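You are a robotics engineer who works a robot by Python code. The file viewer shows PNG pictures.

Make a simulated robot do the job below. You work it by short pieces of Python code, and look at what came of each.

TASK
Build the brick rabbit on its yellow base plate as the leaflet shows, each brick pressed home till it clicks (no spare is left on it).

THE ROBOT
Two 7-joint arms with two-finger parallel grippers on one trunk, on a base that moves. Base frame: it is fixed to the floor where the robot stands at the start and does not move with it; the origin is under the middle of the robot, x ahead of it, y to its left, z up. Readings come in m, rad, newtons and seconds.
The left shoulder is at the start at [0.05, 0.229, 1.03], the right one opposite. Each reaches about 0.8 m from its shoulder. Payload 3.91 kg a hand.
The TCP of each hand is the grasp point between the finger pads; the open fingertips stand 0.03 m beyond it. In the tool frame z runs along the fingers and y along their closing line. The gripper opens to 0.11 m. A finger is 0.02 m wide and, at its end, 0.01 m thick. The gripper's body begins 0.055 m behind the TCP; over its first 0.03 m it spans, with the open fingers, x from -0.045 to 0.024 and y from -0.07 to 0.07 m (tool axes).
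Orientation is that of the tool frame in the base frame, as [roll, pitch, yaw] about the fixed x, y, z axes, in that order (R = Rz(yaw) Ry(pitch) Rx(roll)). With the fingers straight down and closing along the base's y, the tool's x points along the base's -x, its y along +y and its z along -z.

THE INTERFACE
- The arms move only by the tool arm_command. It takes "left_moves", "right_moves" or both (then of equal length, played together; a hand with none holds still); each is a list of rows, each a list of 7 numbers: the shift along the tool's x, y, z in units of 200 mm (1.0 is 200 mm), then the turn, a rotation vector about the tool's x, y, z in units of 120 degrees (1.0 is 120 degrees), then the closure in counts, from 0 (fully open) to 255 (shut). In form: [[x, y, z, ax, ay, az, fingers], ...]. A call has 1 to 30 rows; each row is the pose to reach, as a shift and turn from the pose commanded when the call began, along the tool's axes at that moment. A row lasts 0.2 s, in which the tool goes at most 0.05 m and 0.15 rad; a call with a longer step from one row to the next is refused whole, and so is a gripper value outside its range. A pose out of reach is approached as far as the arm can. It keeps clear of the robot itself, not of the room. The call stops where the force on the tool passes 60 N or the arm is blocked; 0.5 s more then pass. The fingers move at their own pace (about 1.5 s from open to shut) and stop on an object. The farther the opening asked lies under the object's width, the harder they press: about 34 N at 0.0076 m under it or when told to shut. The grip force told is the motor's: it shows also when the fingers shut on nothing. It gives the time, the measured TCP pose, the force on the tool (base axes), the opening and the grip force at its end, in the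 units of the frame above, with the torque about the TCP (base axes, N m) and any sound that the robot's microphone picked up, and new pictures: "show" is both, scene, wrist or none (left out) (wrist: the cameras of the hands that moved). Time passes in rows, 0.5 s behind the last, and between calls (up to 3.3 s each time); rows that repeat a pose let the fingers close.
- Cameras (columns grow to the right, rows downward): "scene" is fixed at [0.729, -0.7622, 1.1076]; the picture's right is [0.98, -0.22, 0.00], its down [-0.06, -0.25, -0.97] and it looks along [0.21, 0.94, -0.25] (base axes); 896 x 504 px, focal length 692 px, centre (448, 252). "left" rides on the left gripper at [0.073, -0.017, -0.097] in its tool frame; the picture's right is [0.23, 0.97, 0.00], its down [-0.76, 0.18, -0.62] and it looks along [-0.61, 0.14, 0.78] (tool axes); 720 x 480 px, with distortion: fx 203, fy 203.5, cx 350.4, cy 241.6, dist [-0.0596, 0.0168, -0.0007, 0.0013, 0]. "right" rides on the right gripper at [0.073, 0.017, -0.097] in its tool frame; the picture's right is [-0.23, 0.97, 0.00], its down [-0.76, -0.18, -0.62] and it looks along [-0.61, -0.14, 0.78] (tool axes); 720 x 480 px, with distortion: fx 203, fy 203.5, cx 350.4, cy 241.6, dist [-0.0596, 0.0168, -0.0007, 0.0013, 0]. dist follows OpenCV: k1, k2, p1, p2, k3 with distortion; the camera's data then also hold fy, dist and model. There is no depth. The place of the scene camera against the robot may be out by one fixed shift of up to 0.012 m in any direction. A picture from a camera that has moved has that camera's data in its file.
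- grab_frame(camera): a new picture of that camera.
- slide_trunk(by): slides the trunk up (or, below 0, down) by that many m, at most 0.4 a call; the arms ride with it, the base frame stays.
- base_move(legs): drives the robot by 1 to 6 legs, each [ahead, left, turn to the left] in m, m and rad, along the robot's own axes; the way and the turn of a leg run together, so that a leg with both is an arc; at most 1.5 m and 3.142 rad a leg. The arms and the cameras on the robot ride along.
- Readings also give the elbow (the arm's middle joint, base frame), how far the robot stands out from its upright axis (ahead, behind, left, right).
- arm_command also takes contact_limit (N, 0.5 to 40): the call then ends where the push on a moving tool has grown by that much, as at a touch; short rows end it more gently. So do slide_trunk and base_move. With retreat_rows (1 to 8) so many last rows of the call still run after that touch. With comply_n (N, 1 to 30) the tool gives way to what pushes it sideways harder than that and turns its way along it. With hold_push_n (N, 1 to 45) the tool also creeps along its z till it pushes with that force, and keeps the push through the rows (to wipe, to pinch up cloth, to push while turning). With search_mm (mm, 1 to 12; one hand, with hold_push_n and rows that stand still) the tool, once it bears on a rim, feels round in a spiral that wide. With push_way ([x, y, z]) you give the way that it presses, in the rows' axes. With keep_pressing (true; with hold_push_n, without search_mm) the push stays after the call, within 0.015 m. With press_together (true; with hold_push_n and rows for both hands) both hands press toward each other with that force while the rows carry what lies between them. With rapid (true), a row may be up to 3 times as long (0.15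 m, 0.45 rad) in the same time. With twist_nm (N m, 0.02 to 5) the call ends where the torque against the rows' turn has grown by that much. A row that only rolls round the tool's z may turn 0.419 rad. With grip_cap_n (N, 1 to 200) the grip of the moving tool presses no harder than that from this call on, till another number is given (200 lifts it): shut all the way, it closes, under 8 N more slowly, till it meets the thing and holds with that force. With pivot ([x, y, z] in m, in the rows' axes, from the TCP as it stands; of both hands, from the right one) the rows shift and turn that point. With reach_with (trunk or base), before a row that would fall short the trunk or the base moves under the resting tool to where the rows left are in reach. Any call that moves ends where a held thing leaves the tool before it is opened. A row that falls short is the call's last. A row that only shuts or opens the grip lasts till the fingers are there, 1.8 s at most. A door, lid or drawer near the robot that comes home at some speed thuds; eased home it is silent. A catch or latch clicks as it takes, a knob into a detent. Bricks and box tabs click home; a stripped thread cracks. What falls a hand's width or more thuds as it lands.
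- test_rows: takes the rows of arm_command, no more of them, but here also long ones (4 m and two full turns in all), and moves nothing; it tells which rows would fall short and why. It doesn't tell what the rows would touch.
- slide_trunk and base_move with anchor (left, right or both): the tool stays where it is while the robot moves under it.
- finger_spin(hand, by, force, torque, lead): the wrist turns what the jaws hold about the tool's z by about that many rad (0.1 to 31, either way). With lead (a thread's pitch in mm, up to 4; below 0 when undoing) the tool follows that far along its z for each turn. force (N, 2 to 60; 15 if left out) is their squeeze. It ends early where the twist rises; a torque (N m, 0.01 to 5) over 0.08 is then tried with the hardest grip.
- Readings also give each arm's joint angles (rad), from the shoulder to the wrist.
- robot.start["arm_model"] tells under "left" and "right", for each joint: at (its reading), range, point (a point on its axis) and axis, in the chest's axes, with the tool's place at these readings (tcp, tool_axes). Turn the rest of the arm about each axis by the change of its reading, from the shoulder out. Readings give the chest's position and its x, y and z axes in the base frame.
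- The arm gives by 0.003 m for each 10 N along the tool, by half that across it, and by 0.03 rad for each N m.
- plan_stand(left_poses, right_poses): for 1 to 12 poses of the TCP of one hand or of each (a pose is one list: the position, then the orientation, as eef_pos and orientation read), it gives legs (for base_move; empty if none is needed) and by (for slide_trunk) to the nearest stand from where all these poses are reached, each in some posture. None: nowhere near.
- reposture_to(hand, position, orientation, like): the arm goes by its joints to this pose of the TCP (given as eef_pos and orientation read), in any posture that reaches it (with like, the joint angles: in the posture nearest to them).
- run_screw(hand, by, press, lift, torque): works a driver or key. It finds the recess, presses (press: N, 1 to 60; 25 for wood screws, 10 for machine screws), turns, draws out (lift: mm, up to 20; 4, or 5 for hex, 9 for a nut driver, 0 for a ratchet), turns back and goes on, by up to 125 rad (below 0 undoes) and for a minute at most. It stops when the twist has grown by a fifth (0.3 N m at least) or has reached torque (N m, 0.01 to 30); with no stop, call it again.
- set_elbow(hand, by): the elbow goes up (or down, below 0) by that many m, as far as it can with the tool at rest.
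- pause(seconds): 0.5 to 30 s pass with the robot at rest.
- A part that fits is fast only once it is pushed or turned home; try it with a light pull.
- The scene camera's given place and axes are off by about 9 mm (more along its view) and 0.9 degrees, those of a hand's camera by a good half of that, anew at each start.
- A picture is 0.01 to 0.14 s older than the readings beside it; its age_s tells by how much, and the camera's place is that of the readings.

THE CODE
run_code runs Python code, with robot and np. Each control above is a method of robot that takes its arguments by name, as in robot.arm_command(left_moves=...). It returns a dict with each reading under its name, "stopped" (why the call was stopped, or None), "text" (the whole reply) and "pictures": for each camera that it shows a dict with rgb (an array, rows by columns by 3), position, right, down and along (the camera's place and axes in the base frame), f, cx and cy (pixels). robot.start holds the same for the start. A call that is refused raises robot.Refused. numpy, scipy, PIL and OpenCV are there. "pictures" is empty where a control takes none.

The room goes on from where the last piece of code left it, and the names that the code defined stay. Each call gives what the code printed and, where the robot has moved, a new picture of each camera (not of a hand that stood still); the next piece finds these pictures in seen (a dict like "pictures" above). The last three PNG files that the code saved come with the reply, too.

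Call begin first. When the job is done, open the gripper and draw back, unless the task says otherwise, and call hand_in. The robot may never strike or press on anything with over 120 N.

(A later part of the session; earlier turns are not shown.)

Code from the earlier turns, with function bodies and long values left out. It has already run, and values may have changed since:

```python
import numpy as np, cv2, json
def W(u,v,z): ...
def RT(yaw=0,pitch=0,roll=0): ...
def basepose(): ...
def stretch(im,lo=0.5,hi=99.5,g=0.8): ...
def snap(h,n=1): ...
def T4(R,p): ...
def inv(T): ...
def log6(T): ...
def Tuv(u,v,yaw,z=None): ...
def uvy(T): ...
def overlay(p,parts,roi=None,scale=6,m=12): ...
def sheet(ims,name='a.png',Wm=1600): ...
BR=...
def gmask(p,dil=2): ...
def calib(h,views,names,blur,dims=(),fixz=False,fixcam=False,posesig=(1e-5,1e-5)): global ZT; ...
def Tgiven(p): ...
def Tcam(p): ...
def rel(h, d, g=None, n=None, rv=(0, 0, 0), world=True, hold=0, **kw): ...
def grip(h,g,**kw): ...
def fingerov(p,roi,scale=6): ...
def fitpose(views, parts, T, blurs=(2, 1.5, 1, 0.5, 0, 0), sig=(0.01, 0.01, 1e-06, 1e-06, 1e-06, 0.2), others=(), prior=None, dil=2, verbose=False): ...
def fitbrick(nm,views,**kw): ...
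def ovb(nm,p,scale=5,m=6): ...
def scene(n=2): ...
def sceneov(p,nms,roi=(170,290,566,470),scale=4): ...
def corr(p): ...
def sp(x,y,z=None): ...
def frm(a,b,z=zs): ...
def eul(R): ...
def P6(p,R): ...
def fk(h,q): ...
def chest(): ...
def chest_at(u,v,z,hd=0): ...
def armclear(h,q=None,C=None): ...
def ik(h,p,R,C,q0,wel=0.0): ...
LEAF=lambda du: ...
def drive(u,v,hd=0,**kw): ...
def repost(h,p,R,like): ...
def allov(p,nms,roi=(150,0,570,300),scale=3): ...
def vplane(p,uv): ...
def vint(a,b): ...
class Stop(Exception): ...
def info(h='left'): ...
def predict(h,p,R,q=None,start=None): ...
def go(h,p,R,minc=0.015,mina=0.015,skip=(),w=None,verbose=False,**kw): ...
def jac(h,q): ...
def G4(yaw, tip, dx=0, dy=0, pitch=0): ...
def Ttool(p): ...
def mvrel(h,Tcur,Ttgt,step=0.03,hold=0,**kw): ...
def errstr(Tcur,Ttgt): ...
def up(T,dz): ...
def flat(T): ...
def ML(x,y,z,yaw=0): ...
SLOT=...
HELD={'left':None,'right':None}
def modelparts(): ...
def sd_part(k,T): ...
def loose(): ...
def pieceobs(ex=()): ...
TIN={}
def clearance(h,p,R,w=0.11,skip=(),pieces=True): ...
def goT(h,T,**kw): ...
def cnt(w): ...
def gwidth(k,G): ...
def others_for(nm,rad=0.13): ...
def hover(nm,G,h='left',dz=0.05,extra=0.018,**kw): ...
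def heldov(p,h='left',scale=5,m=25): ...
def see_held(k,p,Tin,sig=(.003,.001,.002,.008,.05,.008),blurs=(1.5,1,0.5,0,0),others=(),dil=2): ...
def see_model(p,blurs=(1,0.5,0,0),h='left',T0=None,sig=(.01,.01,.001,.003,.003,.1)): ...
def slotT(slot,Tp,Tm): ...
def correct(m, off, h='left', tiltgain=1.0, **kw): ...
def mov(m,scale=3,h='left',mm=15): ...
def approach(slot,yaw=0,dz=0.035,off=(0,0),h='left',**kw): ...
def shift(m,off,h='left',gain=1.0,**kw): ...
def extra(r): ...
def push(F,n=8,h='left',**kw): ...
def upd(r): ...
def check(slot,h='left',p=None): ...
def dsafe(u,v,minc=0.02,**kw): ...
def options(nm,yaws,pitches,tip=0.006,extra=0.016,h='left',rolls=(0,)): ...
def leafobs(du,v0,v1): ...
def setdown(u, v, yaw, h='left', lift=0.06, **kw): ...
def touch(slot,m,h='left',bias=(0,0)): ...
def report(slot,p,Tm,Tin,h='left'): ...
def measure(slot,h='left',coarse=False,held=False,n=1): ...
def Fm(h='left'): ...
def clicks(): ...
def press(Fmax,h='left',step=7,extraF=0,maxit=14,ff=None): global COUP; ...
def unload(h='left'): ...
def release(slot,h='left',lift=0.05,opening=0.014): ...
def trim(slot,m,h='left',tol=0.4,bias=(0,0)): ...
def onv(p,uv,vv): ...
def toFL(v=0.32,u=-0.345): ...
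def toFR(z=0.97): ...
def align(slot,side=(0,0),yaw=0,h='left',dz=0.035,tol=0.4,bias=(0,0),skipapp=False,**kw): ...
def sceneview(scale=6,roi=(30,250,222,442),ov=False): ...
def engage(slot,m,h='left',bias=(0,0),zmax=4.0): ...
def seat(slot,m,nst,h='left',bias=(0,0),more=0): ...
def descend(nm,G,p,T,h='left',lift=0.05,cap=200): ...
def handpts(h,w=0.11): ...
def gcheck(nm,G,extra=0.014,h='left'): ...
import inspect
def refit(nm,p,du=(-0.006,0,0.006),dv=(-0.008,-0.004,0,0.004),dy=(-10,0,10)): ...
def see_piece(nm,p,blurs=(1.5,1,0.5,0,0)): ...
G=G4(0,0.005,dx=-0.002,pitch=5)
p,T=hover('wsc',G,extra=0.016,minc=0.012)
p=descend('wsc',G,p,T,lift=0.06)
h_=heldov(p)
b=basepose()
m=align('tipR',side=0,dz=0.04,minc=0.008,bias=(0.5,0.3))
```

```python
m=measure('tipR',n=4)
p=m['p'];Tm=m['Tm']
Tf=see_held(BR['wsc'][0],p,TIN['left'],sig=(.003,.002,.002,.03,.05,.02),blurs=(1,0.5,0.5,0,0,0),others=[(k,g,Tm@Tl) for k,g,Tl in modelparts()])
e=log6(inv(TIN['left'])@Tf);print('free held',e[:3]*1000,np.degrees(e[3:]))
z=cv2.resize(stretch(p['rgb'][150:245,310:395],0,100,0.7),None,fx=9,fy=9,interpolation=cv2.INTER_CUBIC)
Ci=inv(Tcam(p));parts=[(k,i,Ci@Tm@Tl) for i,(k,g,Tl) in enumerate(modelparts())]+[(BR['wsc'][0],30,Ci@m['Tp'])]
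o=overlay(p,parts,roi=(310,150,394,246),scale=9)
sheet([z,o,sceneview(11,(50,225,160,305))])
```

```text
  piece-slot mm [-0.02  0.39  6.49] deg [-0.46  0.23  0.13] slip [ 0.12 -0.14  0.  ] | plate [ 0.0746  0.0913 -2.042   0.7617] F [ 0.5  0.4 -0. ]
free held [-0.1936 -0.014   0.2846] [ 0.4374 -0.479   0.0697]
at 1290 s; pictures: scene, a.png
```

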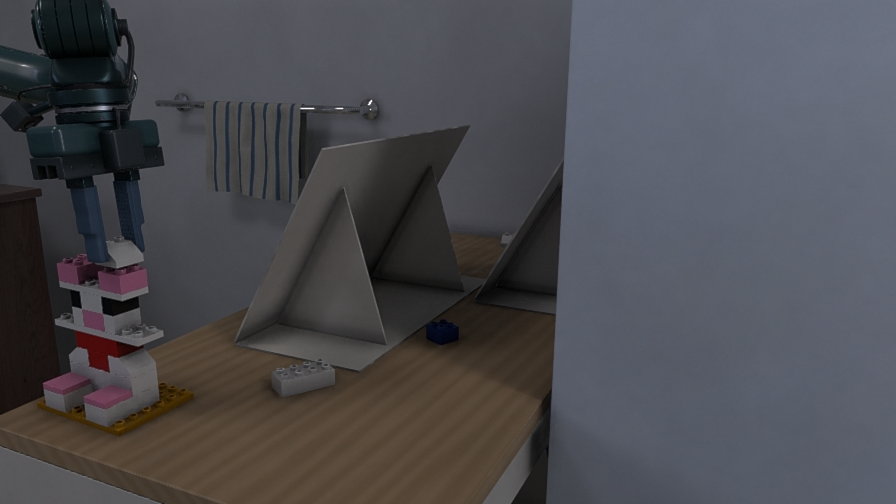

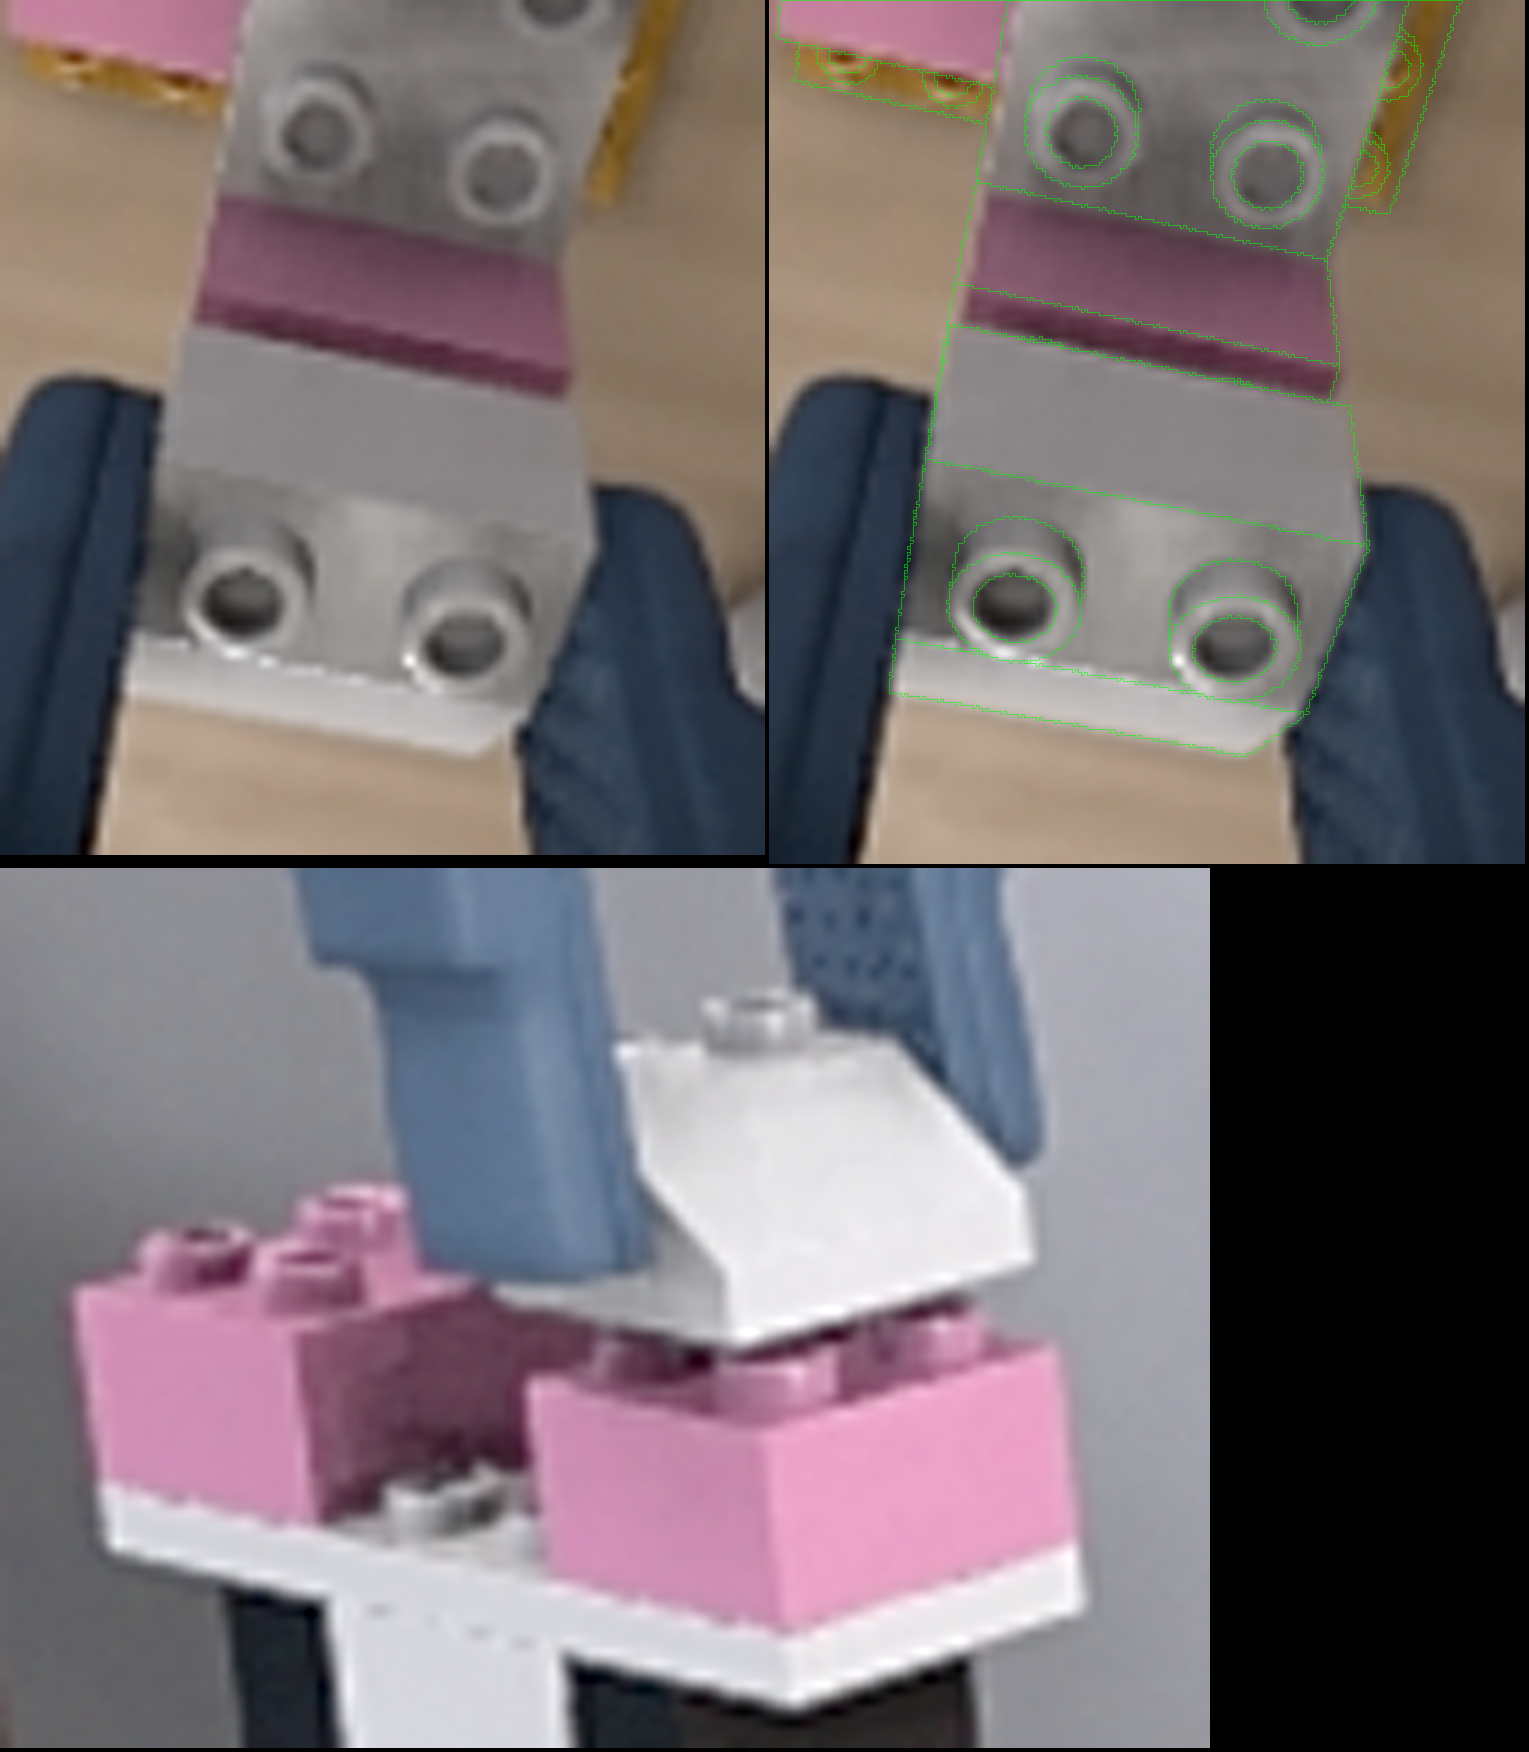

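```python
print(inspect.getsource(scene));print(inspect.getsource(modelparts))
ps=scene(6)
held=[(BR['wsc'][0],7,m['Tp'])]
def fitsub(views,slots,T0,sig,extra=(),blurs=(1,0.5,0.5,0,0,0),Tm=None):
    Tm=T0 if Tm is None else Tm
    mp=modelparts();sel=[x for x in mp if any(x[2] is SLOT[s] for s in slots)];rest=[(k,g,Tm@Tl) for k,g,Tl in mp if not any(Tl is SLOT[s] for s in slots)]
    c=np.mean([x[2][:3,3] for x in sel],0)+[0,0,0.008];C=T4(np.eye(3),c)
    T=fitpose(views,[(k,g,inv(C)@Tl) for k,g,Tl in sel],T0@C,blurs=blurs,sig=sig,others=rest+list(extra))
    e=log6(inv(Tm@C)@T);return T@inv(C),np.r_[e[:3]*1000,np.degrees(e[3:])].round(2)
Tms=fitpose([ps],modelparts(),m['Tm'],blurs=(2,1.5,1,1,0.5,0.5,0,0),sig=(.01,.01,.01,.02,.02,.05),others=held);print('scene model',uvy(Tms),np.degrees(log6(inv(m['Tm'])@Tms)[3:]))
for s in(['earL'],['earR'],['p26'],['eyeL','eyeR','mid6'],['p28'],['red24','red22'],['tileL'],['tileR']):
    print(s,'scene',fitsub([ps],s,Tms,(.002,1e-6,.002,1e-6,1e-6,1e-6),held)[1],' wrist',fitsub([p],s,m['Tm'],(.002,.002,1e-6,1e-6,1e-6,1e-6),held)[1])
Ci=inv(Tcam(ps));sheet([overlay(ps,[(k,i,Ci@Tms@Tl) for i,(k,g,Tl) in enumerate(modelparts())],scale=7,m=8)])
```

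```text
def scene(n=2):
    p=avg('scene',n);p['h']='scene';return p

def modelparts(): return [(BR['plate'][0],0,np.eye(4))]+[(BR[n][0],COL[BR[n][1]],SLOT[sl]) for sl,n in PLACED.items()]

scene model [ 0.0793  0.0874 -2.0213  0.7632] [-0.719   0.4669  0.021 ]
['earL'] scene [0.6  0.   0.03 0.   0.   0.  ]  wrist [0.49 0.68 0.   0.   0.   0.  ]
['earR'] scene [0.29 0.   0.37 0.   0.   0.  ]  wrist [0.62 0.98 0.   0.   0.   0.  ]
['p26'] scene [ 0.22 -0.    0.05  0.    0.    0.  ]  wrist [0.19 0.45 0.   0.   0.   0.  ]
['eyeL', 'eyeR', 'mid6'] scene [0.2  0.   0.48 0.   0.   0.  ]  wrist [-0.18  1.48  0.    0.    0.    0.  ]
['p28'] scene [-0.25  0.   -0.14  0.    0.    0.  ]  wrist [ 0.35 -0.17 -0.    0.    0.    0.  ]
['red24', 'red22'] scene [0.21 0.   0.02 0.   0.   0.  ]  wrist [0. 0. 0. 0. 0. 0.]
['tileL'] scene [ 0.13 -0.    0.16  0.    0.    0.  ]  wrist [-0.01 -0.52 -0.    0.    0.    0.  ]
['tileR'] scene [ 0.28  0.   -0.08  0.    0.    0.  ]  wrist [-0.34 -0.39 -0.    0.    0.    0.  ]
at 1290 s; pictures: a.png
```

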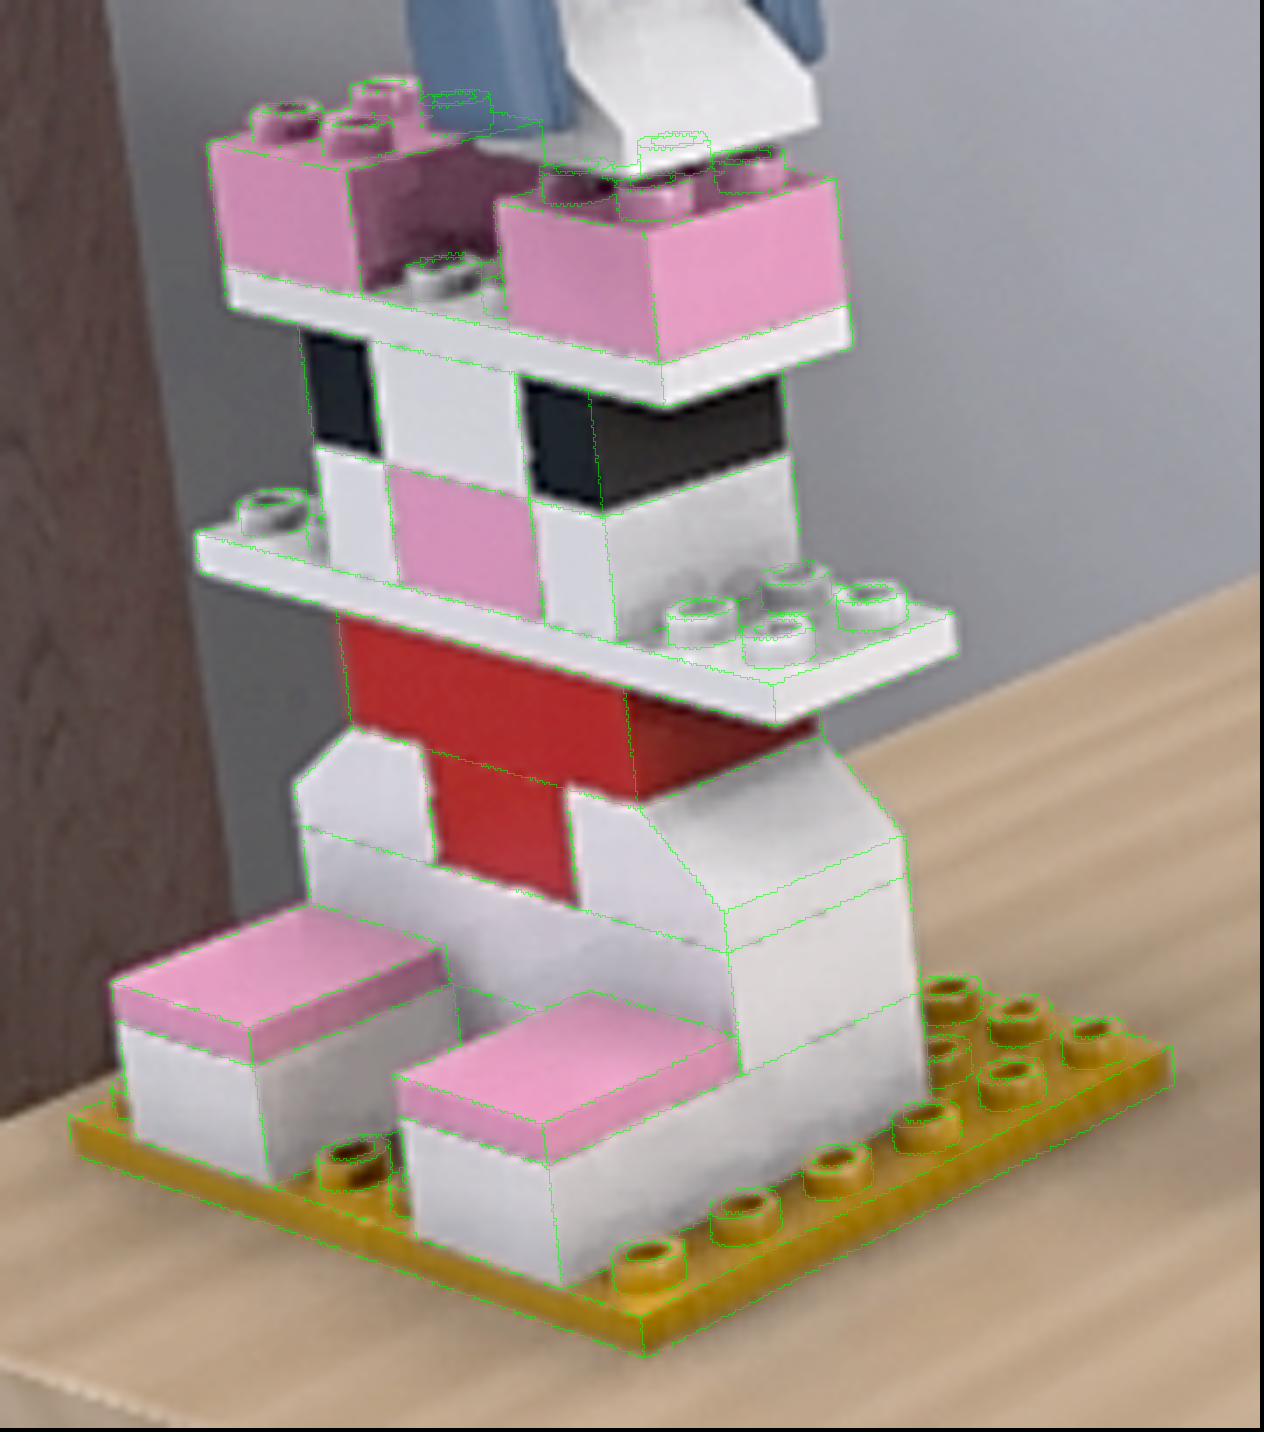

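```python
_see_model=see_model
LOCAL=[None]
def see_model(p,blurs=(1,0.5,0,0),h='left',T0=None,sig=(.01,.01,.001,.003,.003,.1)):
    Tm=_see_model(p,blurs,h,T0,sig)
    if LOCAL[0]:
        ex=[(BR[HELD[h]][0],6,Ttool(p)@TIN[h])] if HELD[h] else []
        T,e=fitsub([p],LOCAL[0],Tm,(.002,.002,1e-6,1e-6,1e-6,1e-6),ex);print('    local',e[:2]);return T
    return Tm
LOCAL[0]=['earR']
m=measure('tipR',n=2)
m=trim('tipR',m,'left',0.3,(0.15,0.1))
m=touch('tipR',m,'left',(0.15,0.1))
sheet([mov(m),sceneview(11,(50,225,160,305))])
```

```text
local [0.58 0.97]
  piece-slot mm [-0.62 -0.56  6.47] deg [-0.46  0.22  0.14] slip [ 0.13 -0.12  0.  ] | plate [ 0.0752  0.0922 -2.0507  0.7618] F [-0.1  0.1  0. ]
    local [0.86 0.67]
  piece-slot mm [ 0.38 -0.14  5.26] deg [-0.16  0.46  0.26] slip [ 0.12 -0.12  0.  ] | plate [ 0.0762  0.0915 -2.1584  0.7627] F [-0.  -0.3  0.1]
  STOP stopped in row 8 (left hand): the force on the tool changed by as much as was asked; the c [-0.4, -0.3, 0.0]
    local [0.65 0.71]
  piece-slot mm [0.17 0.06 3.09] deg [-0.38  0.19  0.39] slip [ 0.13 -0.12  0.  ] | plate [ 0.0753  0.0918 -2.2986  0.7607] F [-0.4  0.1  0.2]
at 1295 s; pictures: scene, left, a.png
```

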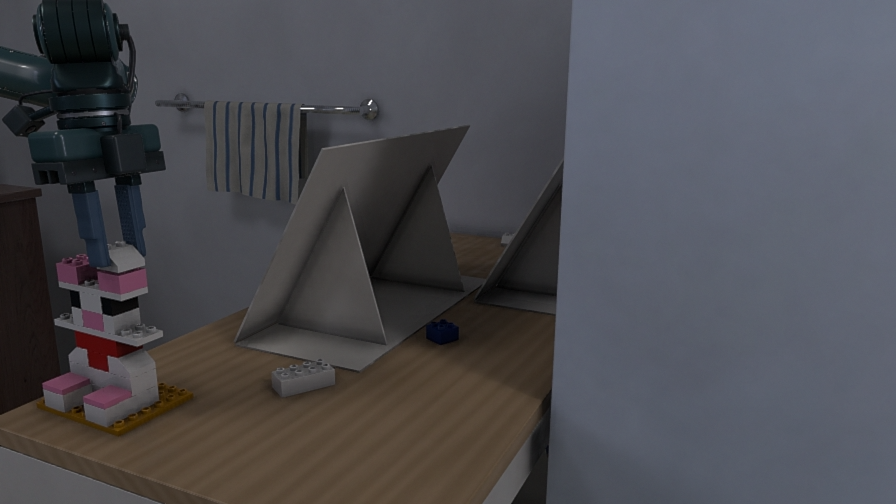

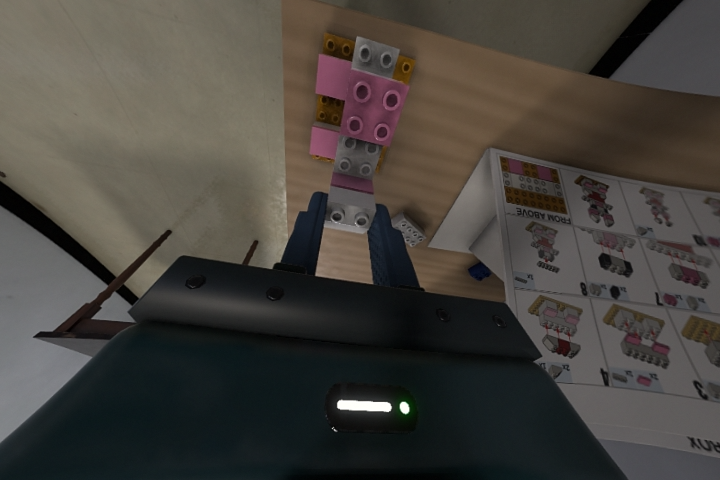

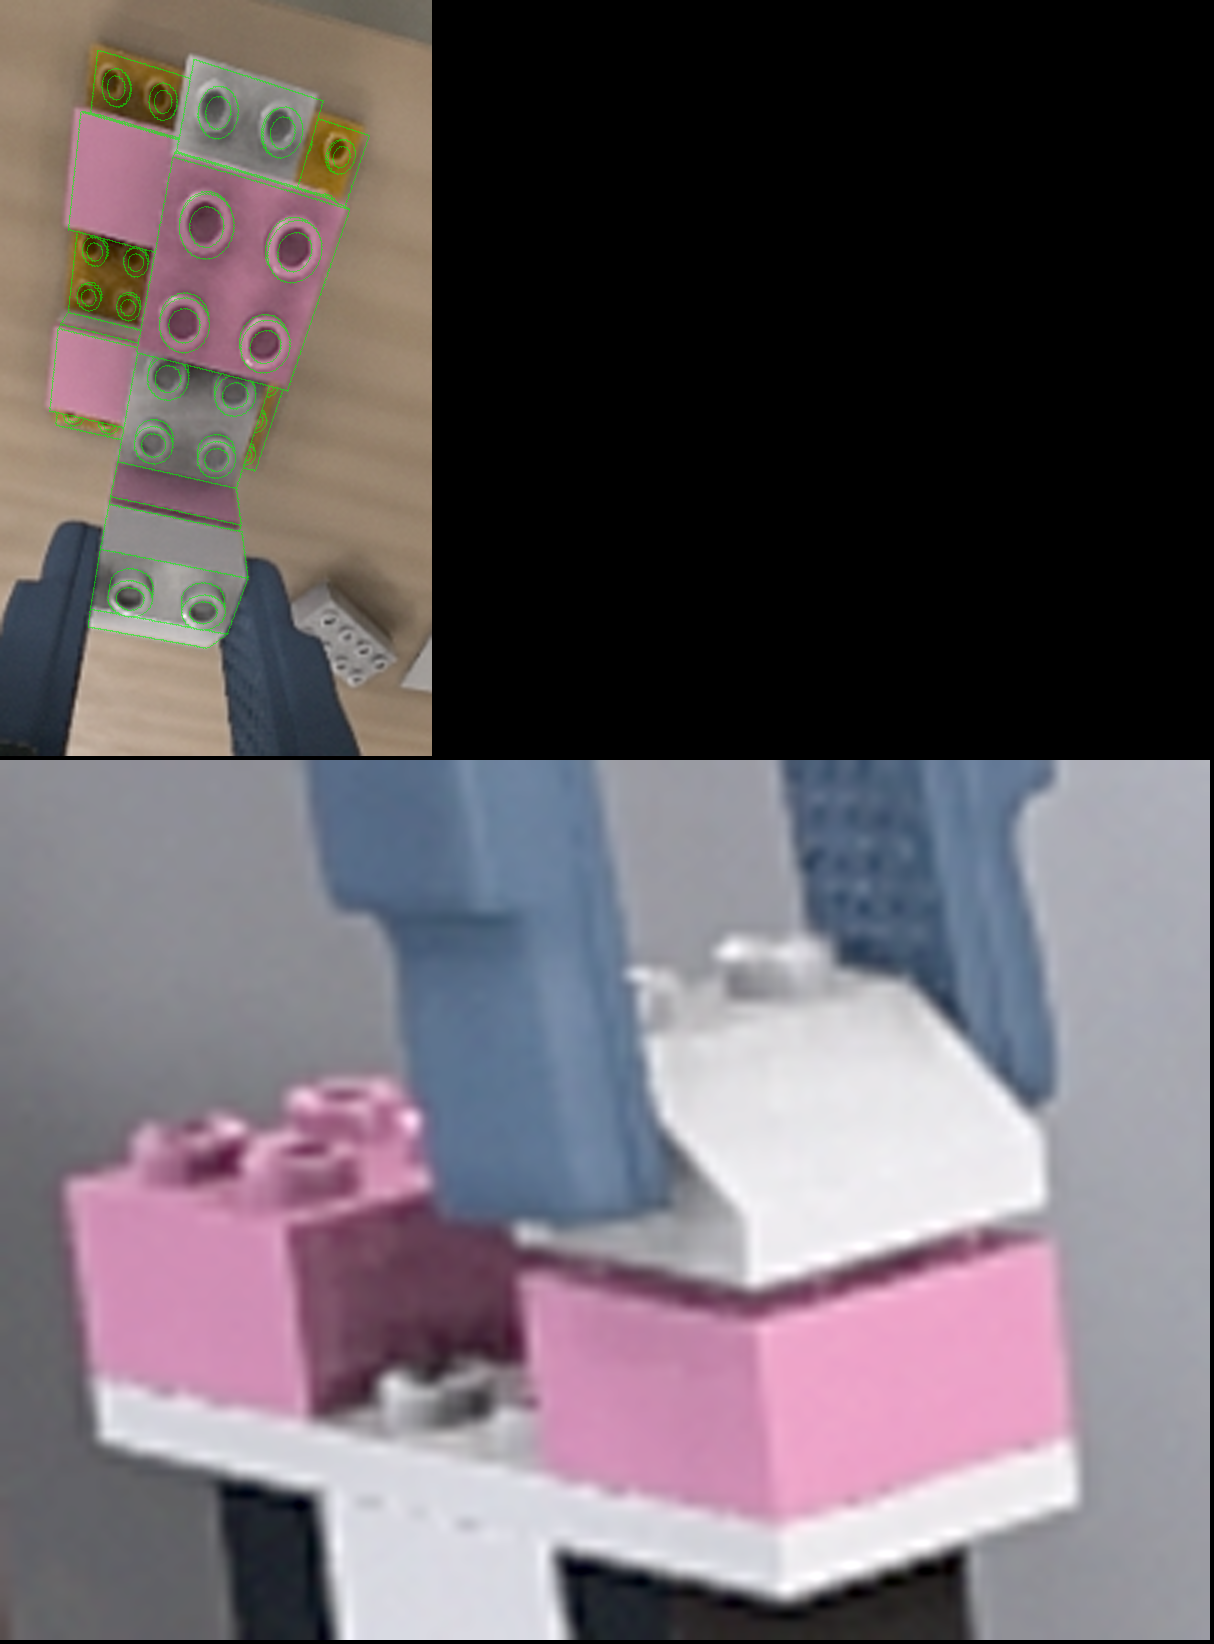

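```python
ok=press(20,'left',step=6,maxit=16);print(ok)
m=measure('tipR')
sheet([mov(m),sceneview(11,(50,225,160,305))])
```

```text
F [-0.4  0.3  4.1] T [-0.03 -0.01  0.03] dz 0.0 cmd [ 0.   0.  -1.8]
   F [-0.3  0.2  5.9] T [-0.   -0.01  0.02] dz -0.2 cmd [ 0.   0.  -3.6]
   F [-1.   0.5  9.4] T [ 0.02 -0.01 -0.03] dz -0.3 cmd [ 0.   0.  -5.4]
   F [-0.6  0.1  9.6] T [0.01 0.01 0.04] dz -1.7 cmd [-0.1  0.1 -7.2]
  >> heard: click
   F [-1.   0.5 11.7] T [-0.01  0.    0.03] dz -3.8 cmd [-0.1  0.1 -9. ]
True
    local [1.11 0.51]
  piece-slot mm [ 0.71  0.11 -0.77] deg [0.03 0.26 0.35] slip [ 0.11 -0.12  0.  ] | plate [ 0.0761  0.0908 -2.2963  0.761 ] F [-0.6  0.3 12.1]
at 1301 s; pictures: scene, left, a.png
```

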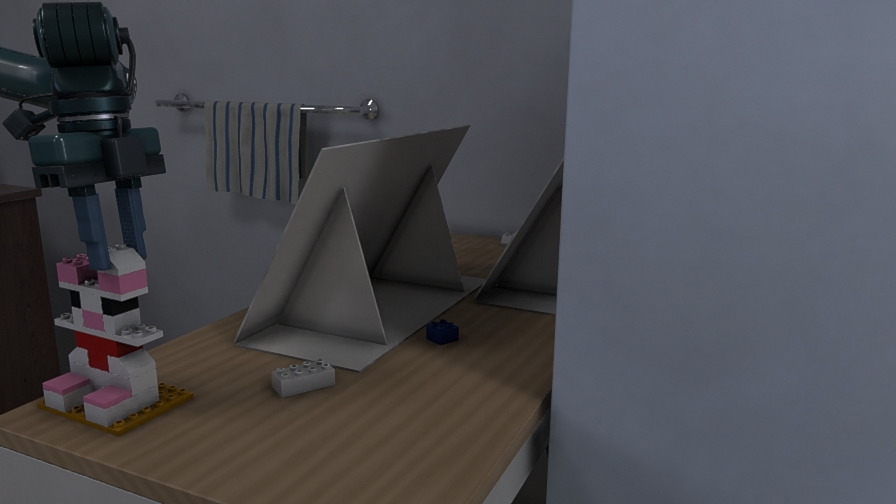

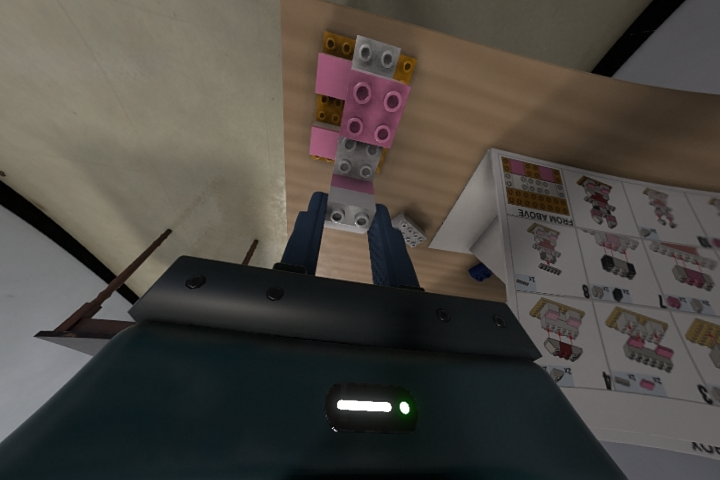

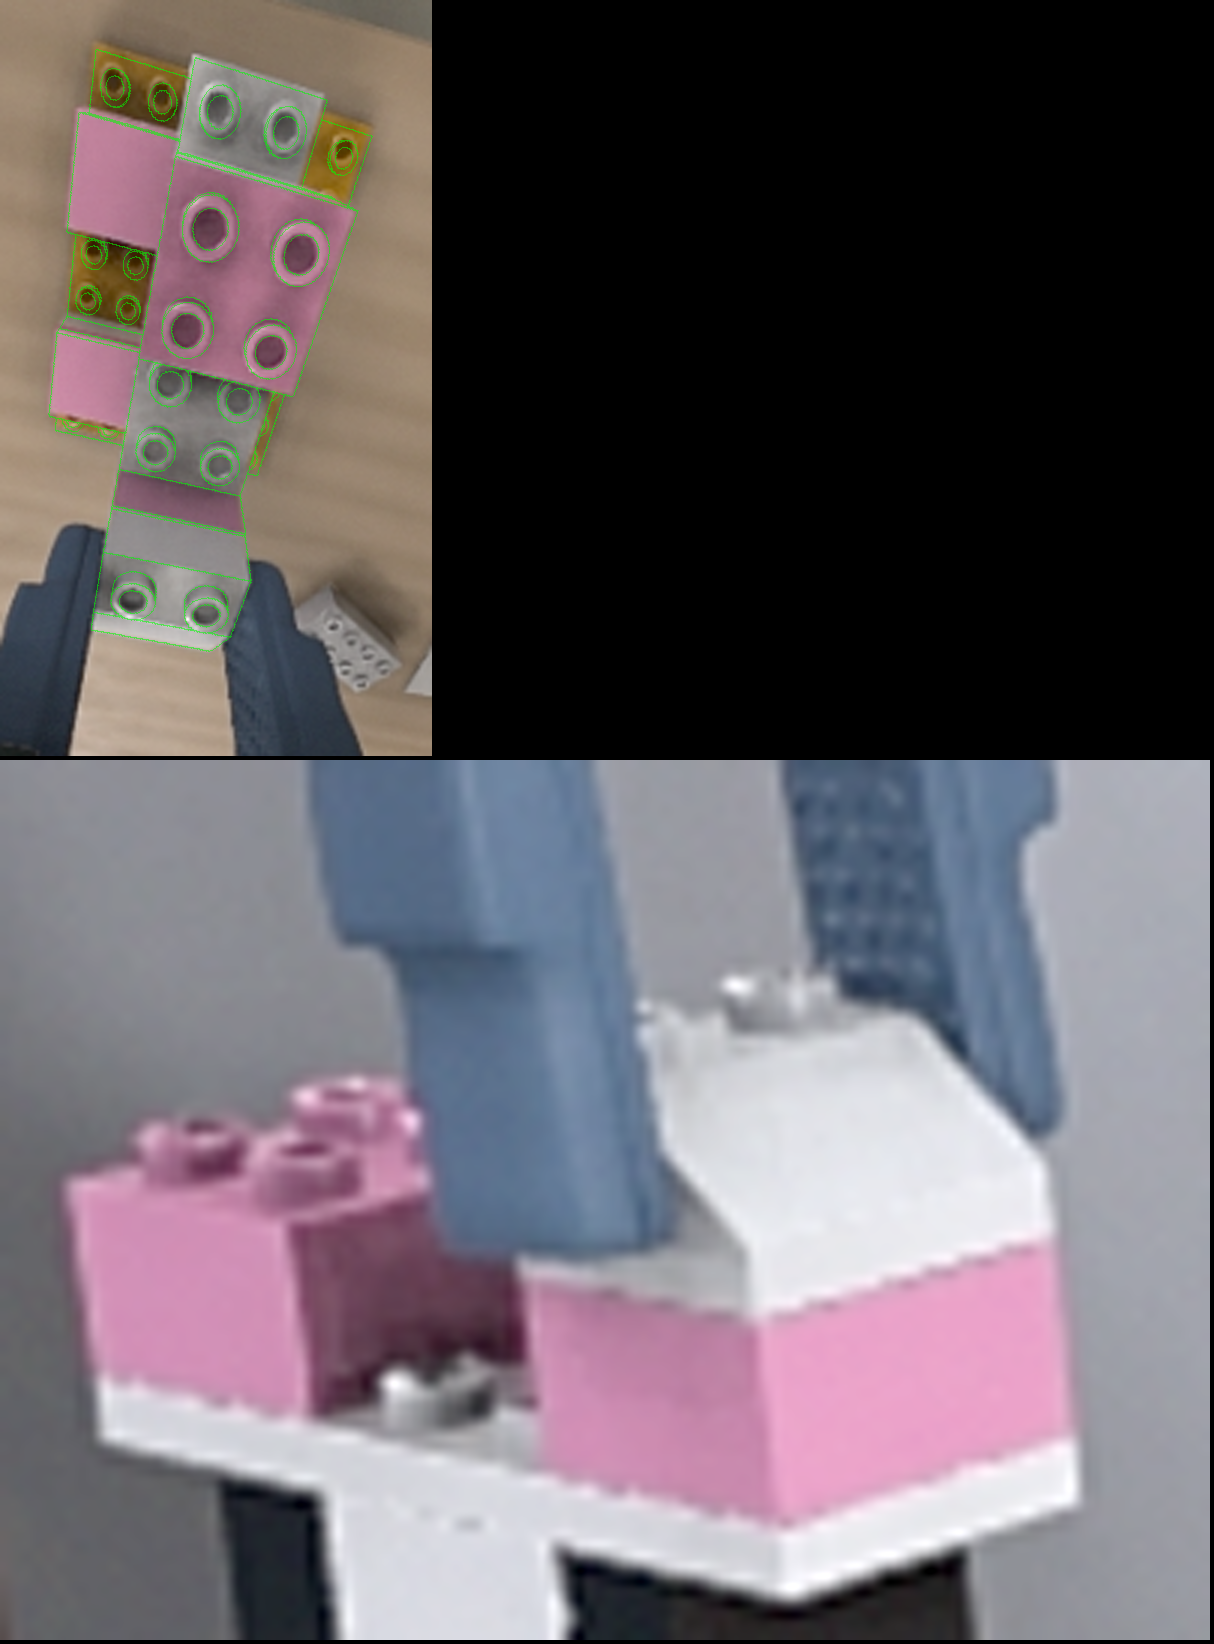

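```python
LOCAL[0]=None
m=release('tipR',lift=0.07)
go('left',W(0.02,0.15,1.06),RT(0,0));info()
a=sceneview(4,(30,200,222,442))
toFL(0.29,-0.33)
go('left',W(0.06,0.79,0.96),RT(0,0));go('left',W(0.15,0.81,0.93),RT(40,0));info()
upd(robot.set_elbow(hand='left',by=0.035));info()
dsafe(-0.315,0.345);info()
options('wsb',(180,),(0,5,8,12,16),tip=0.005)
sheet([a])
```

```text
unloaded [ 0.5 -0.8  2.2]
  opened 0.0468 [0.7, 0.1, -0.3]
  seated check tipR mm [ 1.16  0.5  -1.17] deg [-0.85  0.34 -0.24] plate [ 0.0753  0.0916 -2.0151  0.7626]
tcp [0.0185 0.1509 1.0609] q [1.203, 1.372, -0.848, 2.086, 1.689, -1.918, 0.705] elbow [-0.209  0.32   1.148] (0.278, 'fore', 'leaf1') w 0.0468 F [0.1, 0.2, 0.3]
tcp [0.0189 0.1912 1.0614] q [1.175, 1.449, -0.843, 2.012, 1.677, -1.895, 0.567] elbow [-0.232  0.323  1.156] (0.264, 'fore', 'leaf1') w 0.0468 F [0.8, -0.5, 0.0]
base [-0.329  0.286  0.055] None [0.401, 0.295, 0.598, 0.6]
tcp [0.0227 0.6868 1.061 ] q [1.176, 1.449, -0.843, 2.016, 1.677, -1.895, 0.571] elbow [-0.224  0.821  1.15 ] (0.073, 'upper', 'rail') w 0.0468 F [0.2, 0.5, 0.5]
tcp [0.1507 0.8099 0.932 ] q [1.063, 1.143, -0.946, 1.223, 1.326, -1.639, 0.702] elbow [-0.152  0.79   1.102] (0.071, 'upper', 'rail') w 0.0468 F [0.0, -1.0, -0.6]
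tcp [0.1504 0.81   0.9317] q [1.332, 1.192, -1.372, 1.223, 1.496, -1.511, 0.719] elbow [-0.153  0.796  1.139] (0.081, 'upper', 'rail') w 0.0468 F [0.6, -0.8, 0.9]
base [-0.318  0.347 -0.003] None [0.535, 0.295, 0.581, 0.599]
tcp [0.1641 0.8679 0.9292] q [1.33, 1.192, -1.37, 1.223, 1.494, -1.511, 0.719] elbow [-0.135  0.857  1.138] (0.039, 'upper', 'rail') w 0.0468 F [0.1, -0.1, -0.8]
wsb yaw 180 (101) pitch 0 (-0.0017, 'body', 'lwall') (-0.0017, 'body', 'lwall') (0.013, 'fore', 'lwall') [ 1.17  0.73 -1.35  0.19  1.57 -1.29  1.18] left hand would fall short: row 4 (row 4: the arm is stretch
wsb yaw 180 (101) pitch 5 (0.0058, 'body', 'lwall') (0.0058, 'body', 'lwall') (0.026, 'fore', 'lwall') [ 1.19  0.67 -1.38  0.12  1.5  -1.24  1.2 ] left hand would fall short: row 4 (row 4: the arm is stretch
wsb yaw 180 (101) pitch 8 (0.0104, 'body', 'lwall') (0.0104, 'body', 'lwall') (0.035, 'upper', 'rail') [ 1.22  0.51 -1.38 -0.18  1.47 -1.21  1.08] left hand would fall short: row 4 (row 4: the arm is stretch
wsb yaw 180 (101) pitch 12 (0.0167, 'body', 'lwall') (0.0167, 'body', 'lwall') (0.035, 'upper', 'rail') [ 1.21  0.52 -1.39 -0.11  1.41 -1.17  1.16] every row is in reach
wsb yaw 180 (101) pitch 16 (0.0232, 'body', 'lwall') (0.0232, 'body', 'lwall') (0.035, 'upper', 'rail') [ 1.17  0.7  -1.44  0.31  1.31 -1.19  1.44] every row is in reach
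at 1319 s; pictures: scene, right, left, a.png
```

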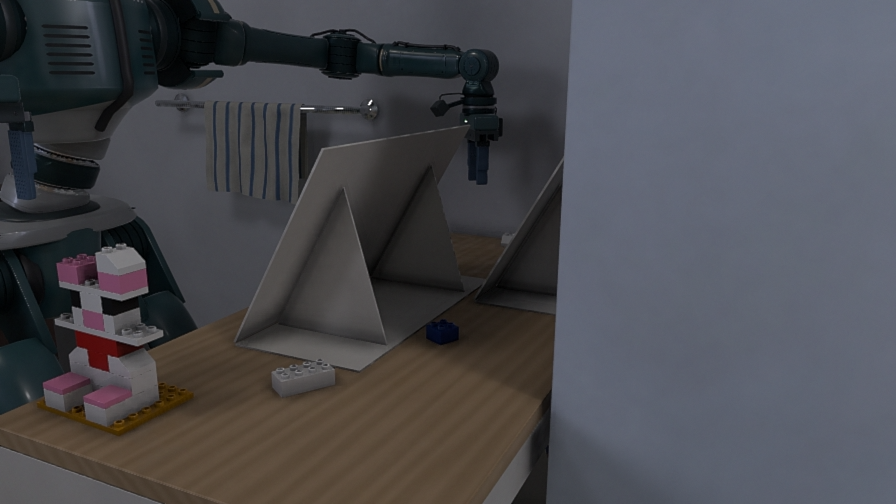

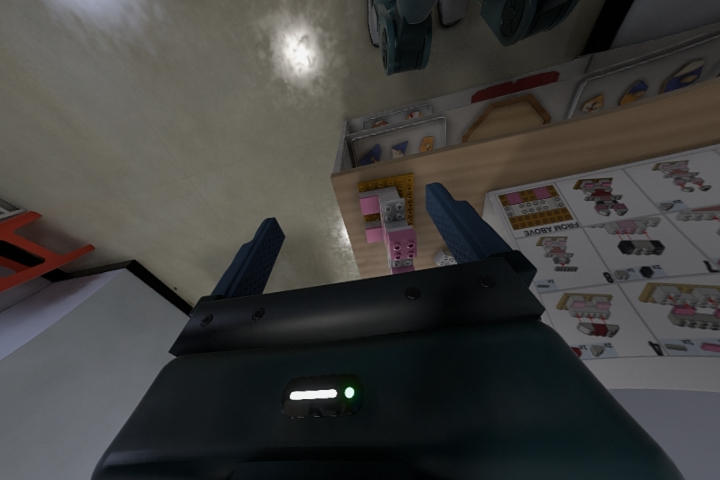

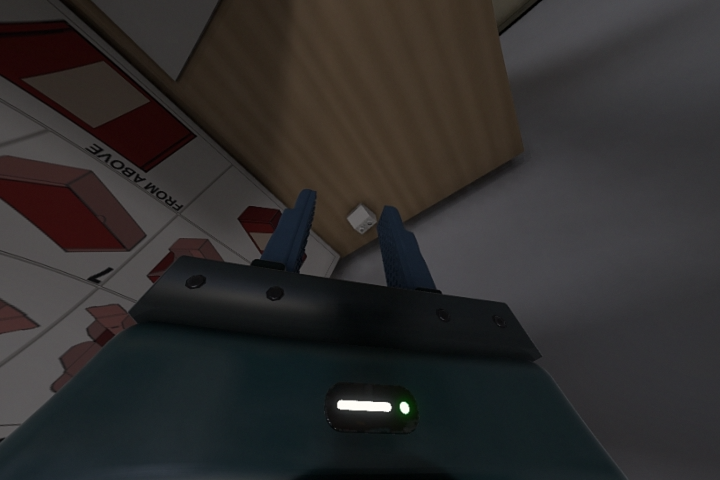

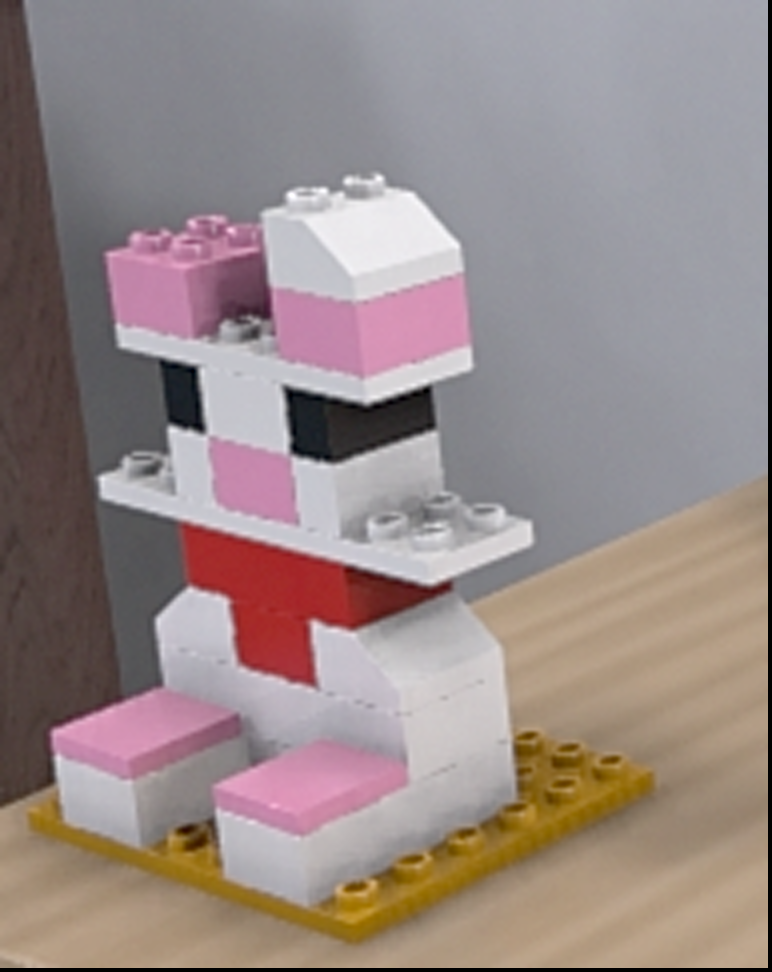

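```python
dsafe(-0.312,0.362);info()
G=G4(180,0.005,dx=-0.002,pitch=17)
go('left',W(0.19,0.89,0.90),RT(100,17));info()
p=snap('left',2);T=see_piece('wsb',p,(2,1.5,1,0.5,0,0));print(uvy(T));BR['wsb'][2]=Tuv(*uvy(T)[:3])
gcheck('wsb',G)
p,T=hover('wsb',G,extra=0.016,minc=0.012);info()
sheet([overlay(p,[(BR['wsb'][0],0,inv(Tcam(p))@T)],scale=6,m=20)])
```

```text
base [-0.309  0.359  0.341] None [0.535, 0.295, 0.581, 0.599]
tcp [0.1704 0.8829 0.9307] q [1.33, 1.192, -1.37, 1.223, 1.494, -1.511, 0.719] elbow [-0.134  0.87   1.137] (0.03, 'upper', 'rail') w 0.0468 F [0.4, -1.2, -0.4]
tcp [0.1905 0.8888 0.8998] q [1.328, 1.063, -1.457, 1.187, 1.213, -1.525, 1.894] elbow [-0.098  0.852  1.12 ] (0.031, 'upper', 'rail') w 0.0468 F [0.2, -0.5, 0.3]
[  0.2057   0.9501 -80.1037   0.7594]
wsb toolyaw 100 (0.0247, 'body', 'lwall') (0.0247, 'body', 'lwall') (0.031, 'upper', 'rail') every row is in reach
grasp clearance (0.0247, 'body', 'lwall')
wsb was [  0.2057   0.9501 -80.1037   0.76  ] now [  0.2051   0.9518 -80.0376   0.759 ]
tcp [0.206  0.9463 0.8426] q [1.236, 0.927, -1.443, 0.782, 1.223, -1.342, 1.665] elbow [-0.071  0.822  1.099] (0.045, 'upper', 'rail') w 0.0477 F [0.9, 0.5, -0.7]
at 1325 s; pictures: scene, right, left, a.png
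```

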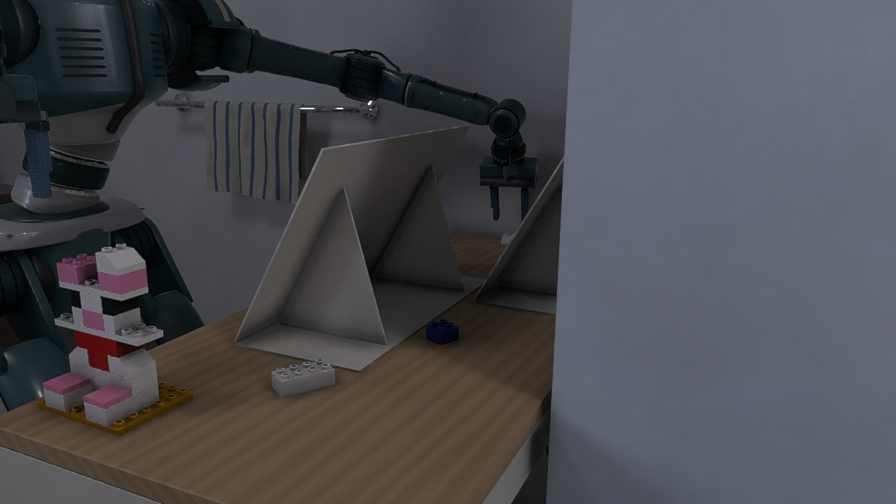

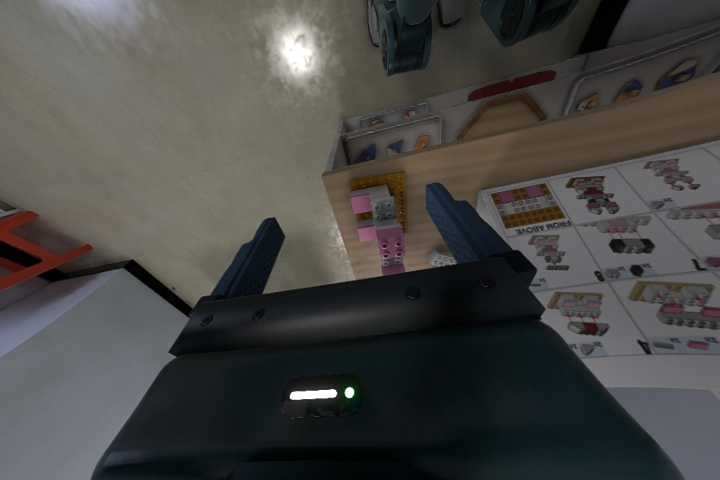

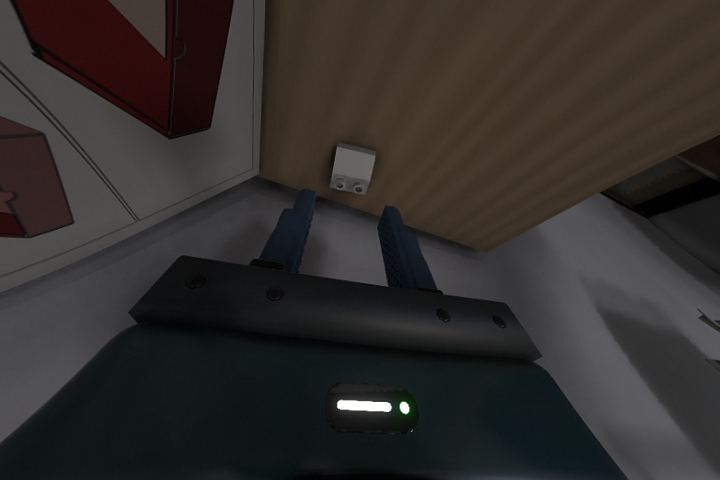

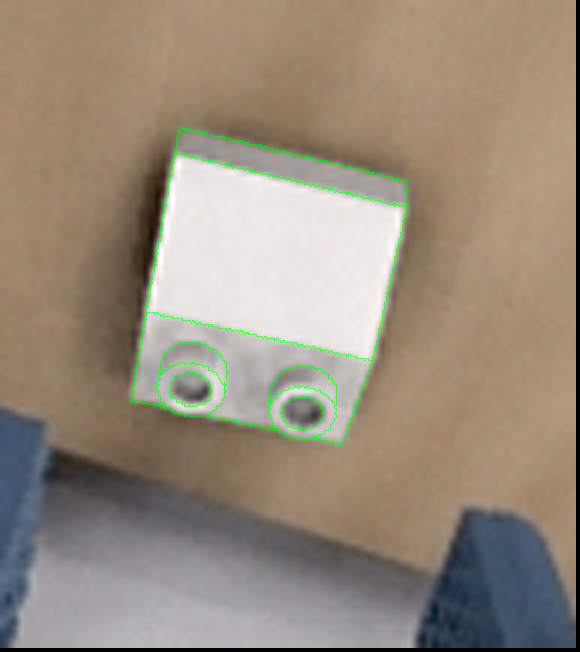

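```python
G=G4(180,0.006,dx=-0.002,pitch=17)
p=descend('wsb',G,p,T,lift=0.05);info()
h_=heldov(p)
go('left',W(0.19,0.88,0.89),RT(95,17));go('left',W(0.18,0.87,0.90),RT(30,17));info()
dsafe(-0.335,0.28);info()
p=setdown(0.13,0.82,200);info()
sheet([h_,overlay(p,[(BR['wsb'][0],0,inv(Tcam(p))@BR['wsb'][2])],scale=6,m=20)])
```

```text
pick err d(mm) [-0.06 -0.26 -8.18] rot(deg) [ 0.   -0.34 -0.11] z 0.7590
  pick err d(mm) [-0.02  0.37 -0.32] rot(deg) [0.26 0.27 0.14] z 0.7599
  gripped 0.031 34.0 [0.5, 0.3, -0.2]
  in hand pre mm [-0.53  0.   -0.23] deg [0. 0. 0.]
  in hand zfix mm [-0.32 -0.04 -0.3 ] deg [-0.03  0.   -0.09]
  in hand free mm [-0.14 -0.14 -0.29] deg [-0.45 -0.85  0.32]
tcp [0.2064 0.9437 0.8441] q [1.225, 0.922, -1.433, 0.77, 1.227, -1.335, 1.658] elbow [-0.071  0.825  1.102] (0.047, 'upper', 'rail') w 0.031 F [-0.9, 1.1, 0.6]
tcp [0.1811 0.871  0.9006] q [1.218, 1.286, -1.398, 1.478, 1.288, -1.18, 0.773] elbow [-0.162  0.884  1.136] (0.023, 'upper', 'rail') w 0.031 F [0.6, -0.8, -0.7]
base [-0.338  0.28   0.112] None [0.526, 0.295, 0.576, 0.6]
tcp [0.1528 0.7905 0.9003] q [1.22, 1.285, -1.398, 1.48, 1.283, -1.182, 0.778] elbow [-0.187  0.805  1.136] (0.076, 'upper', 'rail') w 0.031 F [-0.2, -1.1, 0.3]
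  down [0.1237 0.8174 0.7951] nominal z 0.7947 stopped in row 9 (left hand): the force 
  lies at [   0.1301    0.8196 -160.1322    0.7584]
tcp [0.1243 0.8176 0.8533] q [1.068, 1.358, -1.389, 1.464, 1.344, -0.988, 0.525] elbow [-0.212  0.807  1.131] (0.067, 'upper', 'rail') w 0.0465 F [-0.2, 0.3, -0.1]
at 1343 s; pictures: scene, right, left, a.png
```

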